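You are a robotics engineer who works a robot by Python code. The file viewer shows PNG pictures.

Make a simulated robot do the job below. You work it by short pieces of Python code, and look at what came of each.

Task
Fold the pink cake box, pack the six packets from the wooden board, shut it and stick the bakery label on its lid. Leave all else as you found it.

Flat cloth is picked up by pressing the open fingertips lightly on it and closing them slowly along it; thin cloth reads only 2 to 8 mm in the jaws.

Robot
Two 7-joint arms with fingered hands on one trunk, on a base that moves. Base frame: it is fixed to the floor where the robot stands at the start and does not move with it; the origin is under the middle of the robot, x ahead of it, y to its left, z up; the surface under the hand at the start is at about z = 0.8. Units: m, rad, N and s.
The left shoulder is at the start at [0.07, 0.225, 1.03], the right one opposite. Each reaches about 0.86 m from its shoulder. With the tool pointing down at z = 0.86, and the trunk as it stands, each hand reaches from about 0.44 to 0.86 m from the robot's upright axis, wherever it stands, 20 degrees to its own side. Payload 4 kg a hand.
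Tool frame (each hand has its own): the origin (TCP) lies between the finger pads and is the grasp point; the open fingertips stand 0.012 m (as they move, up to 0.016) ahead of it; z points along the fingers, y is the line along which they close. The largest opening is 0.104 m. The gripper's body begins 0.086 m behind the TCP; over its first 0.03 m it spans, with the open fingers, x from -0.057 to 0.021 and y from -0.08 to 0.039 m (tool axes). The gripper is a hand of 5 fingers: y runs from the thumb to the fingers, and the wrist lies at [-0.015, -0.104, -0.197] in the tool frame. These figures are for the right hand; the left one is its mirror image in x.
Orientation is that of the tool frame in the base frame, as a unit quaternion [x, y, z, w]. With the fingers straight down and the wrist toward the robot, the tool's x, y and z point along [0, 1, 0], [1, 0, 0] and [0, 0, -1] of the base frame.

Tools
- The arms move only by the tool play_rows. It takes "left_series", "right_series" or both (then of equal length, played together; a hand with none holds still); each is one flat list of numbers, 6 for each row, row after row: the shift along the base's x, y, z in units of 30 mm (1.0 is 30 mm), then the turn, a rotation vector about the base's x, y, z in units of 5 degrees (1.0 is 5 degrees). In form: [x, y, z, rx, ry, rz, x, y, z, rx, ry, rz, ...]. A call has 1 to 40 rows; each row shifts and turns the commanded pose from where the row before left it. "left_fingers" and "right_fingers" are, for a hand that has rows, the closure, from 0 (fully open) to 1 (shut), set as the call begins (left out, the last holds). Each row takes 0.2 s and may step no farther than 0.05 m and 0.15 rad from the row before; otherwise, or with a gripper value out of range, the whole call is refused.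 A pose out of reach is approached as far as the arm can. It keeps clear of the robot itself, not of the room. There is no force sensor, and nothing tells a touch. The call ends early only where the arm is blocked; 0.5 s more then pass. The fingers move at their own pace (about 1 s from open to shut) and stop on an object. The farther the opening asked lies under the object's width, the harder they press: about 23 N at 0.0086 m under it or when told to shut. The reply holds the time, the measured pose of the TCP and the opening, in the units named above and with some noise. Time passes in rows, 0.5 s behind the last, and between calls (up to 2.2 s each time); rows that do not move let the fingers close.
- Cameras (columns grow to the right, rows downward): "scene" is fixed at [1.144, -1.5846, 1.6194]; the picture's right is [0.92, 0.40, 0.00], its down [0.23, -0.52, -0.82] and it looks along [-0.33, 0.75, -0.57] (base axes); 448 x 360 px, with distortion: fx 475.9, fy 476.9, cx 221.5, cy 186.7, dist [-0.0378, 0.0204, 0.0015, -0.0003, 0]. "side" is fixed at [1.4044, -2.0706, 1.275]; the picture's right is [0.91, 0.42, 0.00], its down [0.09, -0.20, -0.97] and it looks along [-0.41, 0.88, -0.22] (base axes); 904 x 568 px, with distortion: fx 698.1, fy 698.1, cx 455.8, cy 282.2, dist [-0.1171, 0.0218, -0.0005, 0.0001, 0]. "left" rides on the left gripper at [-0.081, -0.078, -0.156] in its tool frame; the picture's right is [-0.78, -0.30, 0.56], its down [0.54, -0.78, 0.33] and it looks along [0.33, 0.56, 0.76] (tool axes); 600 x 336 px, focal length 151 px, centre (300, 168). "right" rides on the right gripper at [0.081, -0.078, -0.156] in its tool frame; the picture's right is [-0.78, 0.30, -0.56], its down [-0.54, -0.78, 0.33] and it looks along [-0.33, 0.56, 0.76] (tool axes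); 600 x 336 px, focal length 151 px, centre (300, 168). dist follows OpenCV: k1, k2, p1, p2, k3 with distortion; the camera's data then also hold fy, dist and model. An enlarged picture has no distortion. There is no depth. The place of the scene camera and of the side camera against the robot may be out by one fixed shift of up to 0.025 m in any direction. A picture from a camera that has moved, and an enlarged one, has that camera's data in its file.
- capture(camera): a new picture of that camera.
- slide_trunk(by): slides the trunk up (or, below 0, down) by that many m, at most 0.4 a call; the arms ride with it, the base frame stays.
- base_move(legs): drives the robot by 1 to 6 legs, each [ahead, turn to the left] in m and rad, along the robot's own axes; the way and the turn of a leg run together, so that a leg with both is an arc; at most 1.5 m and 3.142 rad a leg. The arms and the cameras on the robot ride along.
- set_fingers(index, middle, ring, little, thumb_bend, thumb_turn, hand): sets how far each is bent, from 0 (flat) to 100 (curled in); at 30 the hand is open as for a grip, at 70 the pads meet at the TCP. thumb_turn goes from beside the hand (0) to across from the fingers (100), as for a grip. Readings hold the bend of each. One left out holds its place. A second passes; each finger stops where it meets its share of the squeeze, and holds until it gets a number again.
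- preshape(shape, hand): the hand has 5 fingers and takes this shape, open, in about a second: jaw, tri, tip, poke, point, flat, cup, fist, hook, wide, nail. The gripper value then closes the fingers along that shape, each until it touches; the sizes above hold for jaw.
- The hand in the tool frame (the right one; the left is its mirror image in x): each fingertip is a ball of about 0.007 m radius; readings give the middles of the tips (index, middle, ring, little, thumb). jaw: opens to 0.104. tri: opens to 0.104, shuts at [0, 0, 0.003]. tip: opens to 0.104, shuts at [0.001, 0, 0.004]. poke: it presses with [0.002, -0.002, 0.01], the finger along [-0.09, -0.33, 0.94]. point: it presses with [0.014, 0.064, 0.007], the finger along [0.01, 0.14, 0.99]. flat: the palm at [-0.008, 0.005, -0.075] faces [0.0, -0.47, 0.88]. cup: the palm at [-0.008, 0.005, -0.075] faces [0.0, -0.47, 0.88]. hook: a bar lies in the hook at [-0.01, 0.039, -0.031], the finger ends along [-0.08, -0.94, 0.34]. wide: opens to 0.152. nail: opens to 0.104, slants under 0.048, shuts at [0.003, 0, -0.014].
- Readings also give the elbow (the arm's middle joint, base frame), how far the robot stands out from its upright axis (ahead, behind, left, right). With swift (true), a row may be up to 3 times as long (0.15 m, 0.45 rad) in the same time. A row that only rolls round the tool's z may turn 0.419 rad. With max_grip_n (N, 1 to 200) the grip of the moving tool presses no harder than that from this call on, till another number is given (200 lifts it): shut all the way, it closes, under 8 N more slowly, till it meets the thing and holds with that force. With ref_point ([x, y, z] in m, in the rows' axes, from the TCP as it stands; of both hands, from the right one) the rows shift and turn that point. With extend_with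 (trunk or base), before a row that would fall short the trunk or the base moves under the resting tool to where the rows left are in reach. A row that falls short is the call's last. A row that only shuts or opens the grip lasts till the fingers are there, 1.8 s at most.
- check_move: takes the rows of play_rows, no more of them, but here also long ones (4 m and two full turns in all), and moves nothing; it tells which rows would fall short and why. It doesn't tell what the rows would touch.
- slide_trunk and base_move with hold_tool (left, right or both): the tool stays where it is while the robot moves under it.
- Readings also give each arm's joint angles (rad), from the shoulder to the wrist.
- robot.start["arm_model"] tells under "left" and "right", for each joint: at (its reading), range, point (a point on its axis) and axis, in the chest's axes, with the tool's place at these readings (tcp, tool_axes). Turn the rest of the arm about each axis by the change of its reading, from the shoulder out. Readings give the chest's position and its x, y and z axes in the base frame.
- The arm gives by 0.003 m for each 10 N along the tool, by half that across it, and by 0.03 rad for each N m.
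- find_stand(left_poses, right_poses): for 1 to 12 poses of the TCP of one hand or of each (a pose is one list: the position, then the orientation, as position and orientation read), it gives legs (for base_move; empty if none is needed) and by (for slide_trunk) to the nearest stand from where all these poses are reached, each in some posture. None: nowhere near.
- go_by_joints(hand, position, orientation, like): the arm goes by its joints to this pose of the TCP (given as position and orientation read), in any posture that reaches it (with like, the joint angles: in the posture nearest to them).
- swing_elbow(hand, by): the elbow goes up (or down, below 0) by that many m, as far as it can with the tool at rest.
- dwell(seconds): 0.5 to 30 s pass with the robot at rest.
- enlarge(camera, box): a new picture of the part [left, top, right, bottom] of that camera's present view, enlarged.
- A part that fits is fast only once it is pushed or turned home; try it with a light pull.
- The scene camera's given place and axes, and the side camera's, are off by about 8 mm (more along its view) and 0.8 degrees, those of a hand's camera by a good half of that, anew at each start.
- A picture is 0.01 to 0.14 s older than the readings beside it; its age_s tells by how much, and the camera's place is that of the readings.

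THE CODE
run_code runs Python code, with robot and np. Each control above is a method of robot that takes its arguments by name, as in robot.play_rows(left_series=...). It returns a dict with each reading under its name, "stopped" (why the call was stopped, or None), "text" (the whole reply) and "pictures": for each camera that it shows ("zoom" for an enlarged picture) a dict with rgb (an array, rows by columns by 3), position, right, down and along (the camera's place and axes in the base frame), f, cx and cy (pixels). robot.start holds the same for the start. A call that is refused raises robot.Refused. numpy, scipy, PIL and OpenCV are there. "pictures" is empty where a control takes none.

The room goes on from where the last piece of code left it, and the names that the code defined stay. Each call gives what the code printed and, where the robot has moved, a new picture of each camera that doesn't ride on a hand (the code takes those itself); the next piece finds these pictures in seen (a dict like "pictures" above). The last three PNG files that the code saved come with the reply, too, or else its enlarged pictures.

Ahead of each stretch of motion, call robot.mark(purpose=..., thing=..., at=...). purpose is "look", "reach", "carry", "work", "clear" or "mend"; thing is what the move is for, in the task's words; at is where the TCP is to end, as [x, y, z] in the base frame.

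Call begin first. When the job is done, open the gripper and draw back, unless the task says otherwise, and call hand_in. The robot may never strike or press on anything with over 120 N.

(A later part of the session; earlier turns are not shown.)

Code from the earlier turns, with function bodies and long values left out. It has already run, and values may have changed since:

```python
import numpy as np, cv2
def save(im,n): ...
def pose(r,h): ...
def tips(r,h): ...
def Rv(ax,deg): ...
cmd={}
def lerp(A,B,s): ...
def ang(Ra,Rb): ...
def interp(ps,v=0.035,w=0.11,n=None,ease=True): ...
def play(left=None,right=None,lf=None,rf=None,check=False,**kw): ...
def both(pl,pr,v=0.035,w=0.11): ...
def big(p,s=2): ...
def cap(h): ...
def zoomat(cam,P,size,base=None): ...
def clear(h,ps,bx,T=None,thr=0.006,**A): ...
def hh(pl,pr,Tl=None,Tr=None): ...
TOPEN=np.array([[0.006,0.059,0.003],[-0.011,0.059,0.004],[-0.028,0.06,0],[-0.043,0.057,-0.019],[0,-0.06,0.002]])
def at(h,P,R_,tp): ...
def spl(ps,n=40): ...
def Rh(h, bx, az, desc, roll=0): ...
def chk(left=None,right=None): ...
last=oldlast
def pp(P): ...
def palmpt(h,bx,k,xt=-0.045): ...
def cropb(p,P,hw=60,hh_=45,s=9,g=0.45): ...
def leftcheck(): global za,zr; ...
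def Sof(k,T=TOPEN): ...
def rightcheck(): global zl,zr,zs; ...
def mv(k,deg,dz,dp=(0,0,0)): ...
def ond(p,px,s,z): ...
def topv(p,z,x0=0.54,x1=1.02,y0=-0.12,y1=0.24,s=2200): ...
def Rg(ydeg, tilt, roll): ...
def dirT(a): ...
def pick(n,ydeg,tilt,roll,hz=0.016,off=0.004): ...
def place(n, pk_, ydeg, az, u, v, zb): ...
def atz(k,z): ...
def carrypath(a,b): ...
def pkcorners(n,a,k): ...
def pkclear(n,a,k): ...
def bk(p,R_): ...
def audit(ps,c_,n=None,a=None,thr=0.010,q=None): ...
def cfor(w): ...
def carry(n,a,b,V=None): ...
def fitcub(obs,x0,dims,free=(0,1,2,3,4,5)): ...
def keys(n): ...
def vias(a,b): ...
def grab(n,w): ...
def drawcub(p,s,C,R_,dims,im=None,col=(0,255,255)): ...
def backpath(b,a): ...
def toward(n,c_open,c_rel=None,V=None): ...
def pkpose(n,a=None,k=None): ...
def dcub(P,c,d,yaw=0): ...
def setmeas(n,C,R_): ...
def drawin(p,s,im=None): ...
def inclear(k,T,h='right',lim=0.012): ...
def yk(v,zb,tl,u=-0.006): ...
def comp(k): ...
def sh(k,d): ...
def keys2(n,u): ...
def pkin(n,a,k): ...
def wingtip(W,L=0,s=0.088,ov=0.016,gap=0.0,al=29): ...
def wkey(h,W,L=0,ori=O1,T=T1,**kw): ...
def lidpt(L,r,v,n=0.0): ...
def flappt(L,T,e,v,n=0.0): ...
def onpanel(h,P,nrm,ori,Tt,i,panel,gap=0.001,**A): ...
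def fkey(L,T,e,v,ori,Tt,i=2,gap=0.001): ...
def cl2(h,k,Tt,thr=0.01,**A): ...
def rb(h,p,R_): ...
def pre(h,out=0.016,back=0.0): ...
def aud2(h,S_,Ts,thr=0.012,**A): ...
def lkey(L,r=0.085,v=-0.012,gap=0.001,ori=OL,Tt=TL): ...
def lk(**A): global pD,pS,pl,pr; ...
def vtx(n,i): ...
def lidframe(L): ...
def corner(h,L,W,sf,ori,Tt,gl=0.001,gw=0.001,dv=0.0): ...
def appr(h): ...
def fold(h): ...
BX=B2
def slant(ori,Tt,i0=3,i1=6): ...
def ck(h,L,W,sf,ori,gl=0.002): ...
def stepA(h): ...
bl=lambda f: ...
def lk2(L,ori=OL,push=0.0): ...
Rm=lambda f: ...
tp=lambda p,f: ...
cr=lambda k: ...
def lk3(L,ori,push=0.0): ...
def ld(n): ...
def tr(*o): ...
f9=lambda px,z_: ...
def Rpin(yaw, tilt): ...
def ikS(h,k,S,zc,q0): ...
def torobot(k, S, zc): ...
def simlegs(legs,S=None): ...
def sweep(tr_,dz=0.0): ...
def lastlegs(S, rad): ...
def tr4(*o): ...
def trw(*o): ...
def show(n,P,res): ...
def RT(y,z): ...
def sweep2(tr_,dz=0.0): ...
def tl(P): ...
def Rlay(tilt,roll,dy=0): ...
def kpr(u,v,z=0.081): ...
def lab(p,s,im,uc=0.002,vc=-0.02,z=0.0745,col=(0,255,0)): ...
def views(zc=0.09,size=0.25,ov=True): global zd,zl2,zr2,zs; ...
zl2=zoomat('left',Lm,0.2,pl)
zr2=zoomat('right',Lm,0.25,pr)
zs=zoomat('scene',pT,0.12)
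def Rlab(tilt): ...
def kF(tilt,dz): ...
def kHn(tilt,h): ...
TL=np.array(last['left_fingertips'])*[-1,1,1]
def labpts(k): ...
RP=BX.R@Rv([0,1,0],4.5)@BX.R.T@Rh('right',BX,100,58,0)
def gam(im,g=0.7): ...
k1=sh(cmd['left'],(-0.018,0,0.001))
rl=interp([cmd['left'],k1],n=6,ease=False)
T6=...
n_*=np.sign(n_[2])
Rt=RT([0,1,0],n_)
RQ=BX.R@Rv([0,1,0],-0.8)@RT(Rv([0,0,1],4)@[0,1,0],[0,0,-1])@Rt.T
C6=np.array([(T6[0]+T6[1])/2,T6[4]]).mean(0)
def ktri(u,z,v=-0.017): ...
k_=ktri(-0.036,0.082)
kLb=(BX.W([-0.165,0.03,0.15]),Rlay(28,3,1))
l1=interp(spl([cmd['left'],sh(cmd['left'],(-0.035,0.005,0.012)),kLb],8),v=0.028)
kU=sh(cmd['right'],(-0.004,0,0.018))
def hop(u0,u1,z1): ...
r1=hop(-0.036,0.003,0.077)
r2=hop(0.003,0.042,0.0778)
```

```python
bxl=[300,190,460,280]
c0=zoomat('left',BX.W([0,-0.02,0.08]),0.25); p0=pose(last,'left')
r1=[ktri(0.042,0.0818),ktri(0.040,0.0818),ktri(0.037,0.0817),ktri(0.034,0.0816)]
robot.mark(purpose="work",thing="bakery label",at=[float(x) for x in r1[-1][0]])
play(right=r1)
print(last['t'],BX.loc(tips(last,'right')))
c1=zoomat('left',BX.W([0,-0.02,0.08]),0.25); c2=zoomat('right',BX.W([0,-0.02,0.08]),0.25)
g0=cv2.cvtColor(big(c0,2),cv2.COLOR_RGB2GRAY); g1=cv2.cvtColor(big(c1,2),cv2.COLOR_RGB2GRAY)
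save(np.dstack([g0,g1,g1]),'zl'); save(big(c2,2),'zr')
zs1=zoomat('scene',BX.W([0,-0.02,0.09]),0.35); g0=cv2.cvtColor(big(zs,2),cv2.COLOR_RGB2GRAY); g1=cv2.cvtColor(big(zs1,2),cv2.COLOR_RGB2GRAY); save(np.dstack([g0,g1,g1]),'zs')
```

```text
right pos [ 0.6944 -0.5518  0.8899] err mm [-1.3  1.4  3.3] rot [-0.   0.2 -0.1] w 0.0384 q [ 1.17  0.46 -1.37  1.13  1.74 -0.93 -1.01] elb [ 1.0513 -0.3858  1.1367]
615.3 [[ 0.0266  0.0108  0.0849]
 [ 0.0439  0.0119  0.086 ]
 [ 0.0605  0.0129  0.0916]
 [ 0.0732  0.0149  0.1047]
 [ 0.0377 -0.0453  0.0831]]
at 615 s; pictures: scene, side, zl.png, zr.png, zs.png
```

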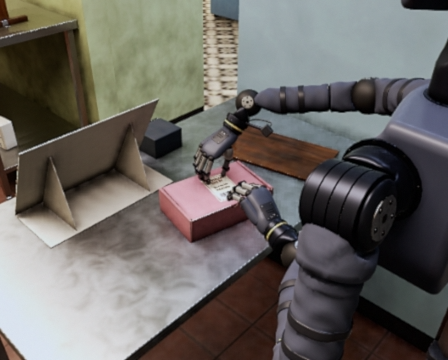

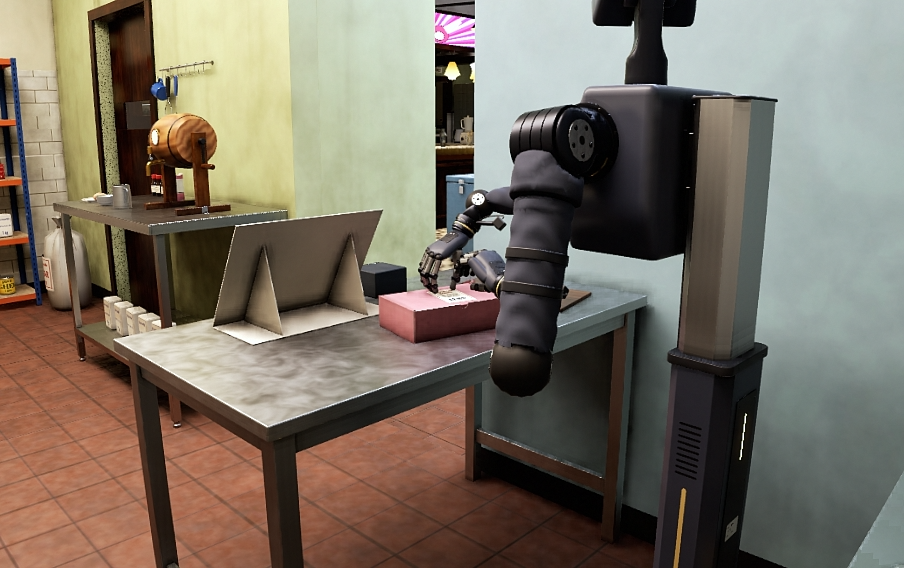

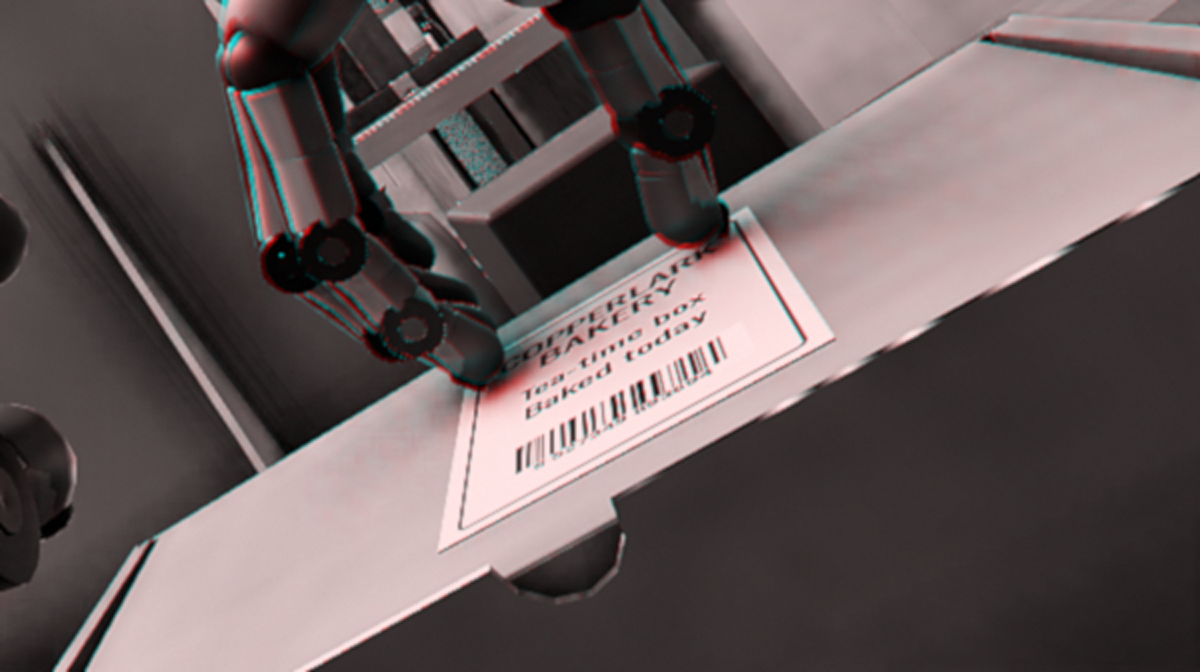

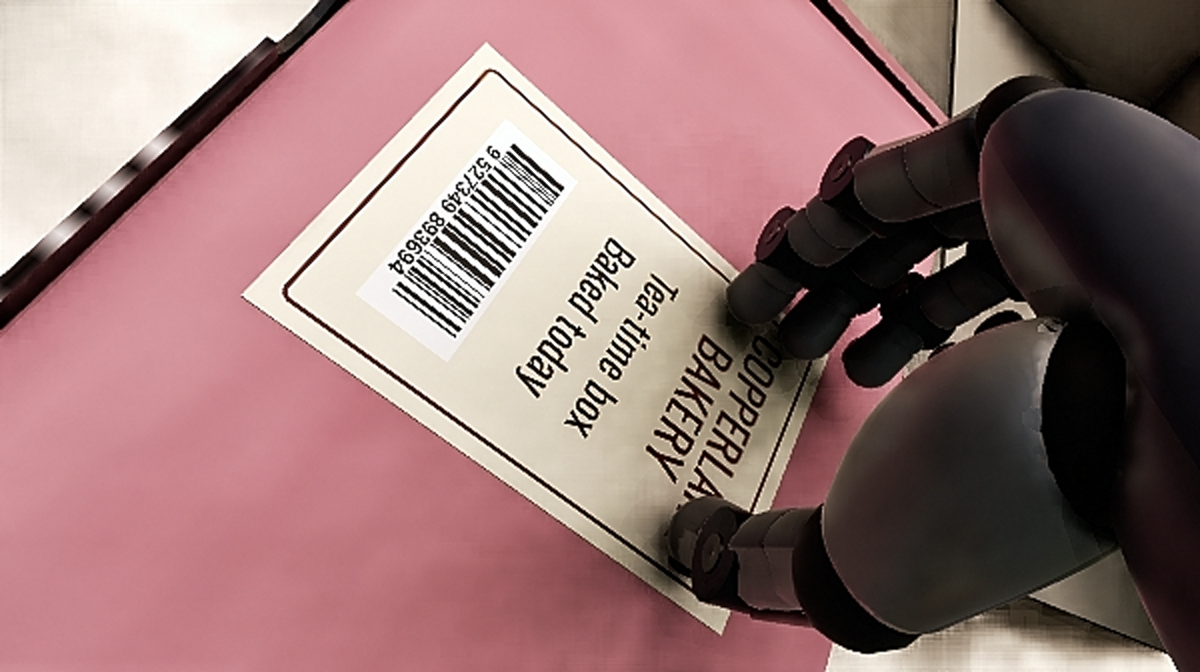

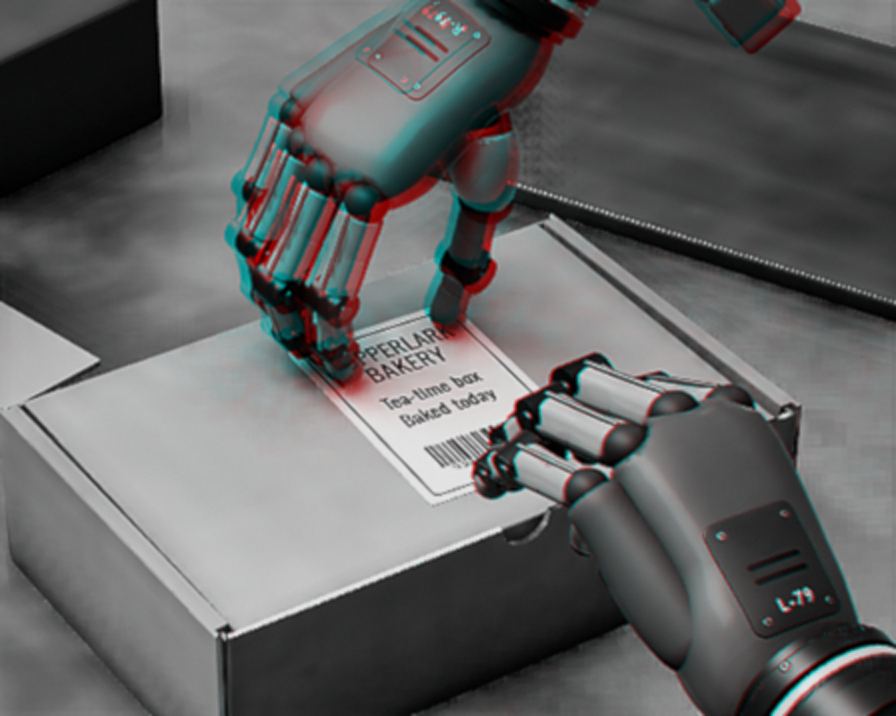

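```python
r1=interp([cmd['right'],ktri(-0.038,0.0798)],v=0.012)+[ktri(-0.040,0.090)]
kRe=(BX.W([-0.11,-0.15,0.26]),lerp(r1[-1],(r1[-1][0],Rh('right',BX,115,58,0)),0.7)[1]); kLe=(BX.W([-0.185,0.13,0.25]),Rlay(30,0,5))
r2,l2=both(spl([r1[-1],(ktri(-0.05,0.14,-0.04)[0],lerp(r1[-1],kRe,0.3)[1]),kRe],8),[cmd['left'],kLe],v=0.035)
print(len(r1),len(r2),chk([cmd['left']]*len(r1)+l2,r1+r2),[hh(a,b,TOPEN,TOPEN)[0] for a,b in zip(l2,r2)])
robot.mark(purpose="work",thing="bakery label",at=[float(x) for x in r1[-1][0]])
play(right=r1)
print(BX.loc(tips(last,'right')))
robot.mark(purpose="clear",thing="bakery label",at=[float(x) for x in kRe[0]])
play(left=l2,right=r2,lf=0.0,rf=0.0)
views(0.08,0.4,ov=False)
```

```text
9 8 every row is in reach [62, 71, 87, 107, 133, 162, 195, 213]
right pos [ 0.7592 -0.5929  0.8955] err mm [1.2 0.3 0.5] rot [-0.2 -0.  -0.1] w 0.0413 q [ 1.16  0.62 -1.45  1.52  1.58 -0.83 -0.71] elb [ 1.088  -0.3556  1.1387]
[[-0.0501  0.0105  0.0906]
 [-0.0328  0.0115  0.0916]
 [-0.0162  0.0126  0.0971]
 [-0.0035  0.0145  0.1102]
 [-0.0413 -0.0472  0.0898]]
left pos [ 0.7983 -0.7954  1.0501] err mm [-1.2 -1.2 -1.4] rot [-0.1  0.1 -0.2] w 0.0961 q [-0.16  0.55 -0.67  2.46 -1.03 -0.8   1.16] elb [ 1.0771 -1.1952  0.959 ]
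right pos [ 0.8911 -0.5158  1.062 ] err mm [3.7 2.2 0.5] rot [-0.   0.5 -0.2] w 0.0946 q [ 1.33  1.19 -1.28  2.14  1.61 -0.96 -0.18] elb [ 1.2433 -0.2809  1.2219]
at 620 s; pictures: scene, side, zl.png, zr.png, zs.png
```

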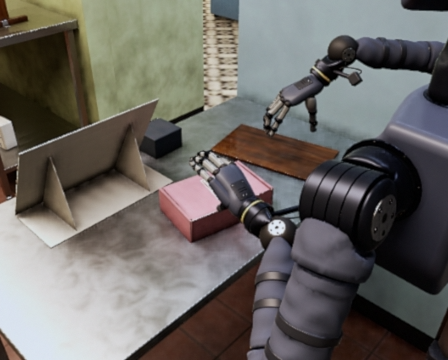

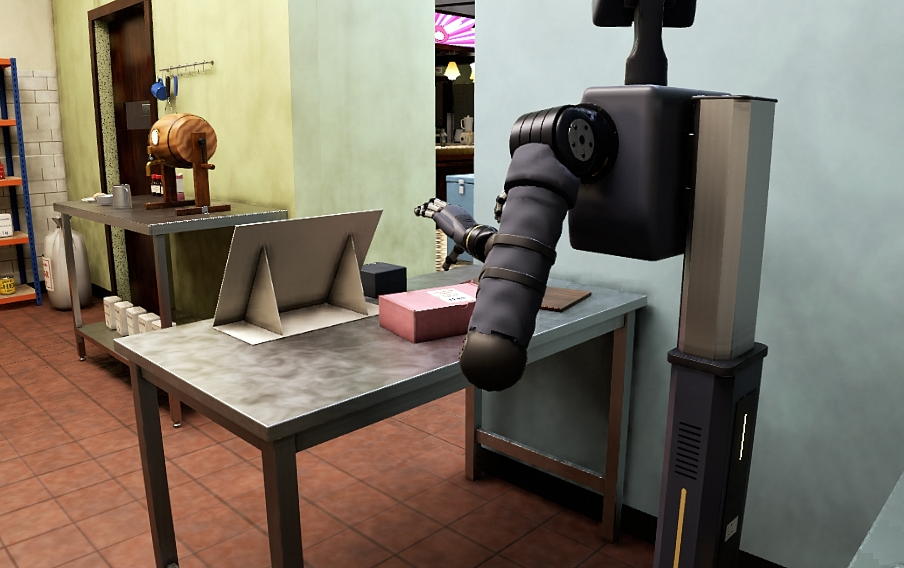

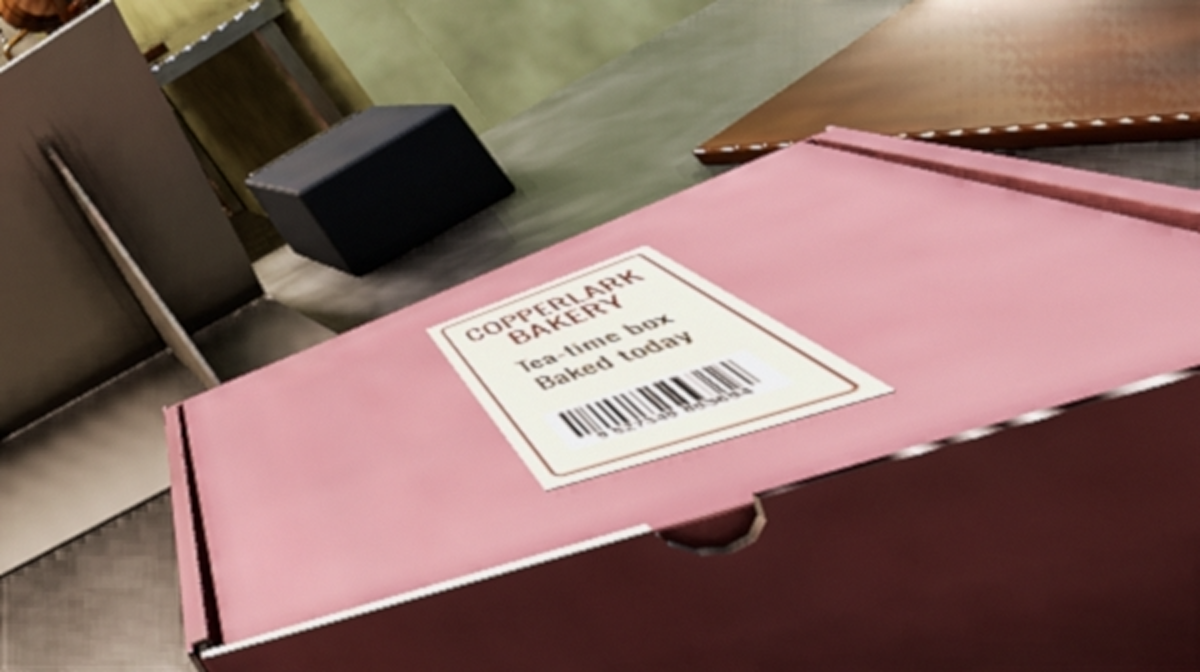

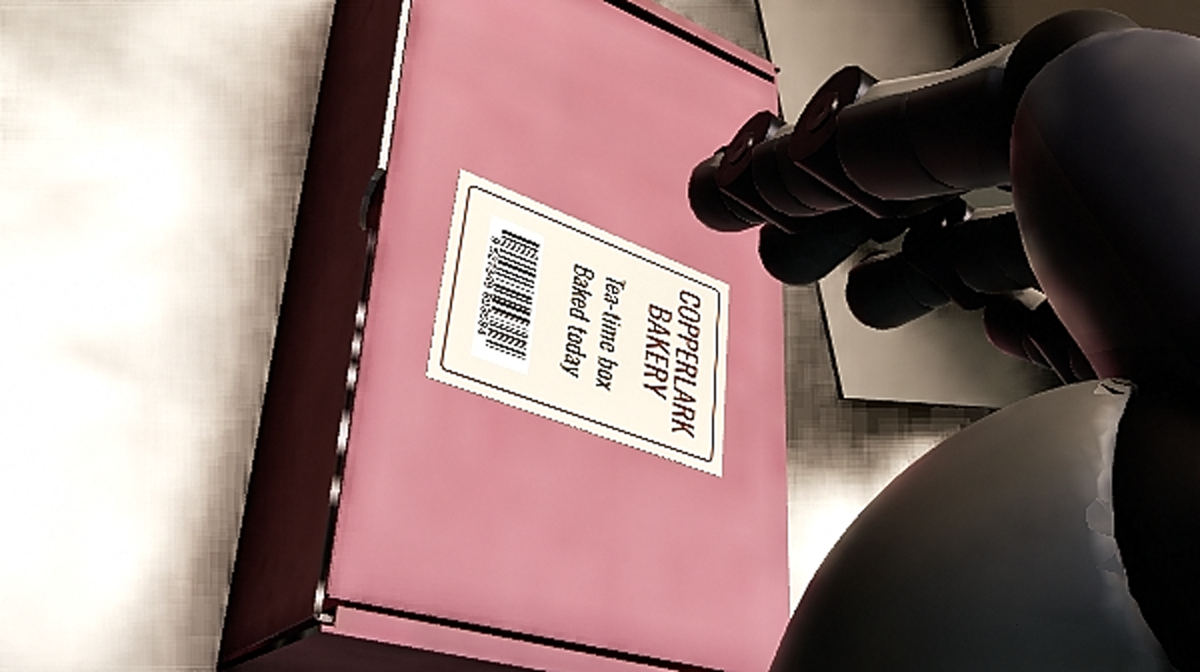

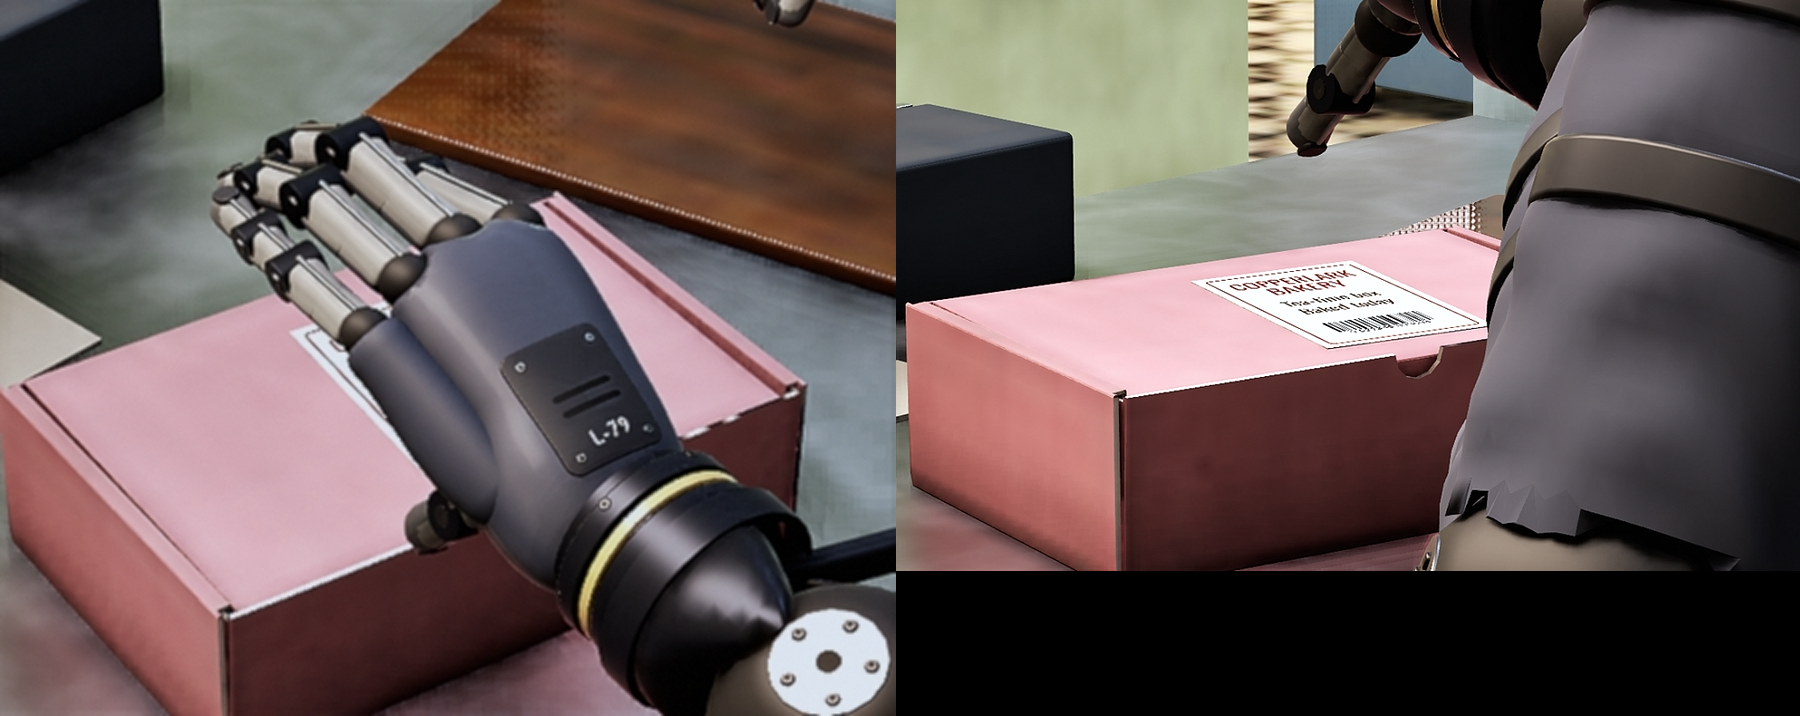

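```python
s0=robot.start['pictures']; sc=cap('scene'); sd=cap('side')
save(cv2.resize(np.hstack([s0['scene']['rgb'],sc['rgb']]),None,fx=2,fy=2,interpolation=cv2.INTER_CUBIC),'cmp1')
save(cv2.resize(np.vstack([s0['side']['rgb'][170:450,30:680],sd['rgb'][170:450,30:680]]),None,fx=2,fy=2,interpolation=cv2.INTER_CUBIC),'cmp2')
print(np.array([tr4((zl2,2,a),(zr2,2,b))[0] for a,b in(((545,490),(461,169)),((895,391),(426,377)),((647,245),(721,478)),((427,329),(730,282)))]))
print([BX.loc(trw((zl2,2,a),(zr2,2,b))[0]) for a,b in(((545,490),(461,169)),((895,391),(426,377)),((647,245),(721,478)),((427,329),(730,282)))])
pr=cap('right'); save(big(pr,2),'h')
```

```text
[[ 0.9163 -0.3534  0.8773]
 [ 0.9373 -0.2805  0.8767]
 [ 0.8283 -0.2489  0.8797]
 [ 0.8081 -0.3223  0.8811]]
[array([-0.0568,  0.0232,  0.0758]), array([-0.0602, -0.0526,  0.0752]), array([ 0.0532, -0.058 ,  0.0782]), array([0.0557, 0.0182, 0.0796])]
at 624 s; pictures: cmp1.png, cmp2.png, h.png
```

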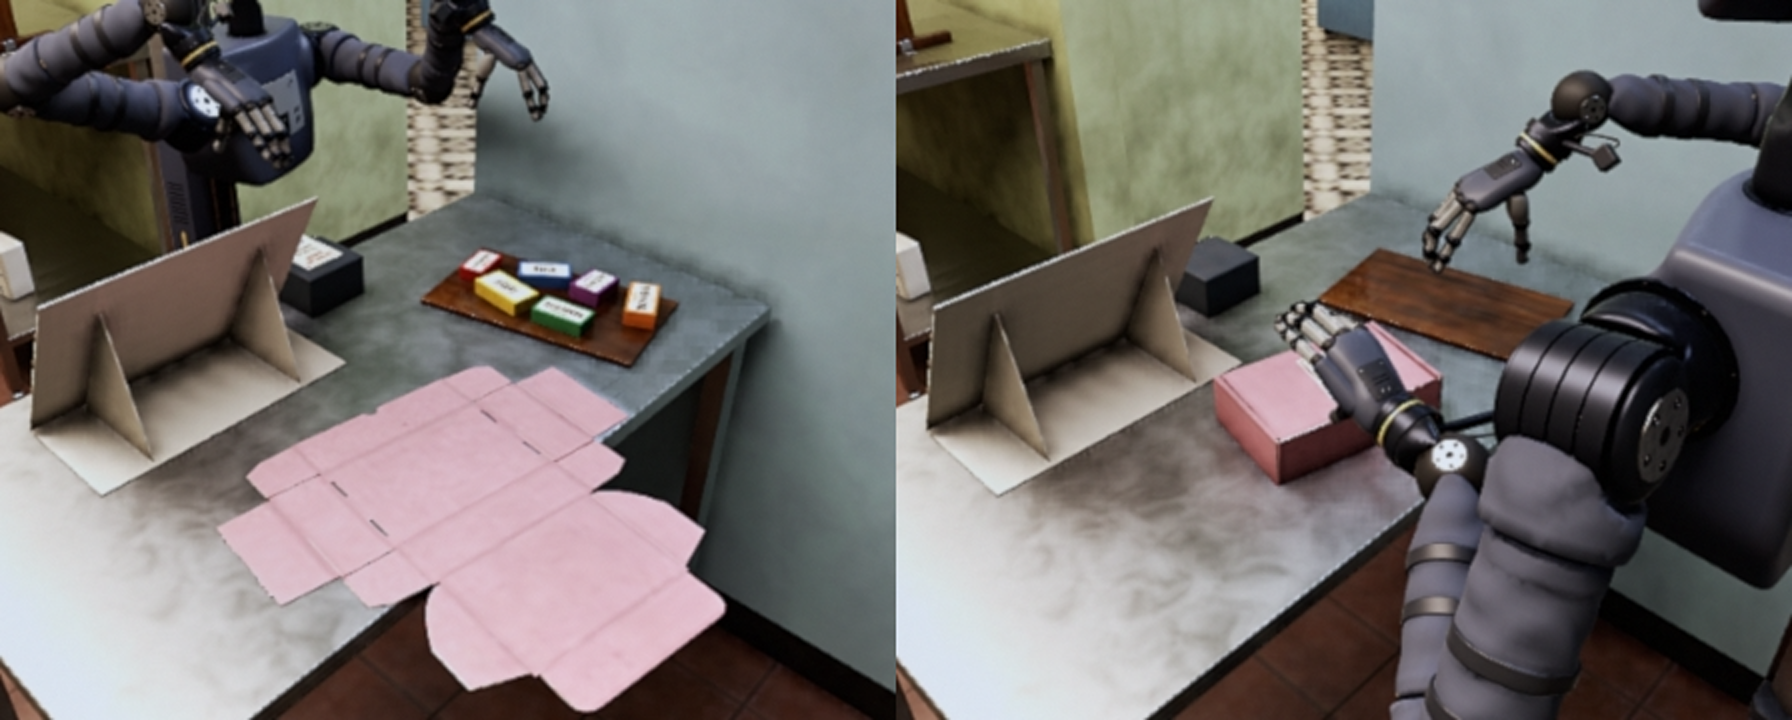

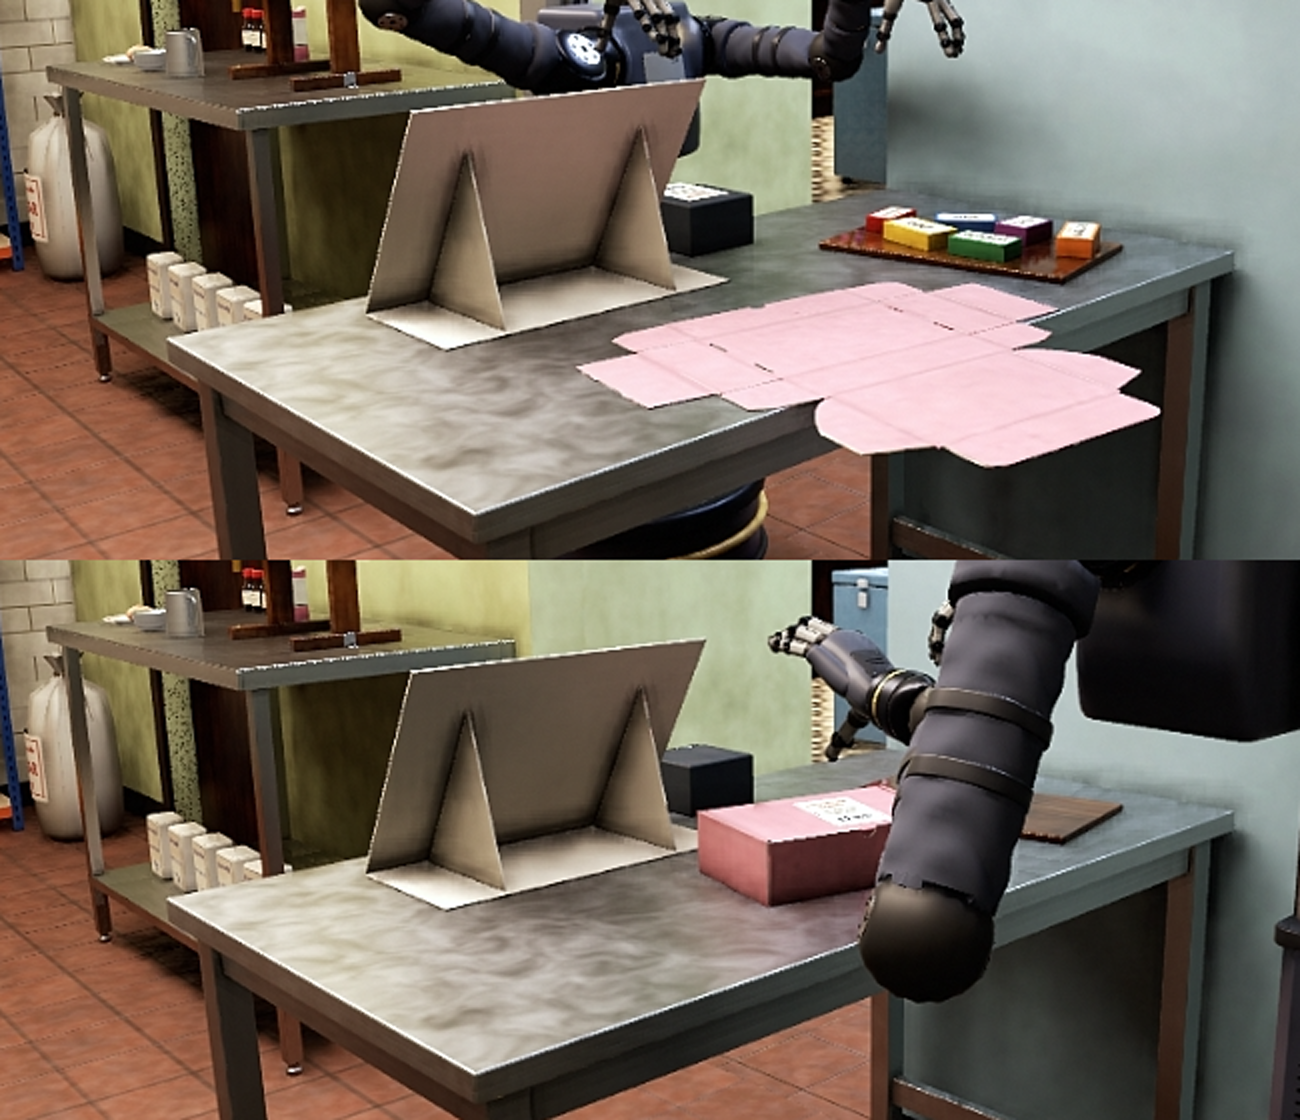

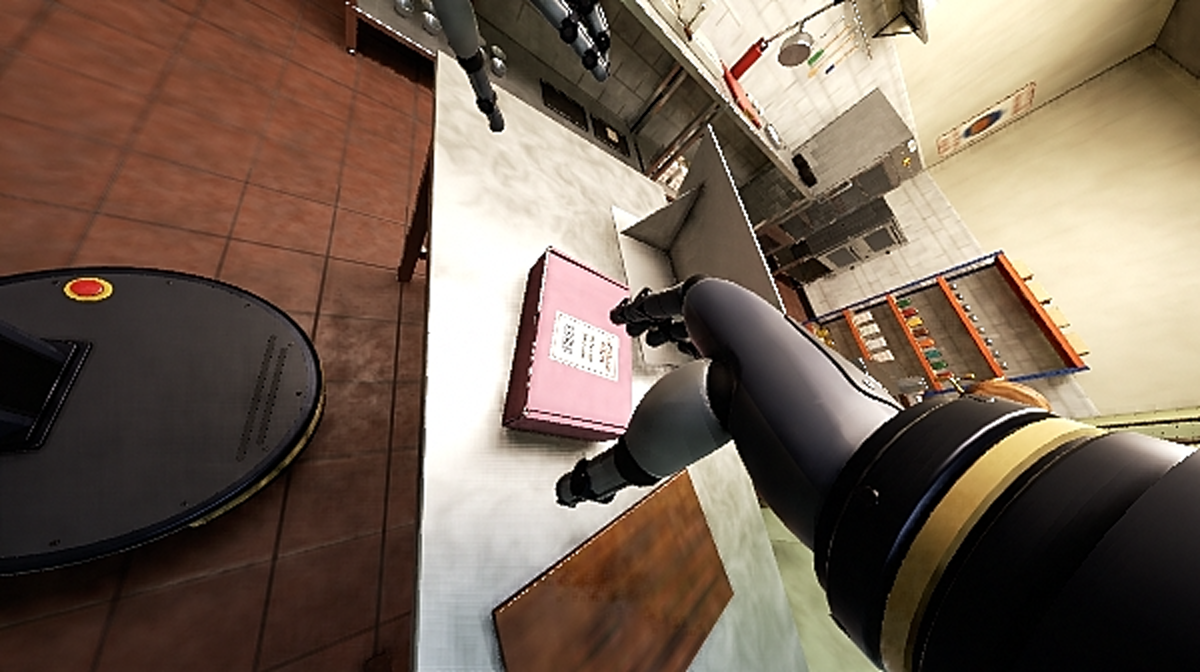

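Request:
hand_in()

```text
Handed in.
```

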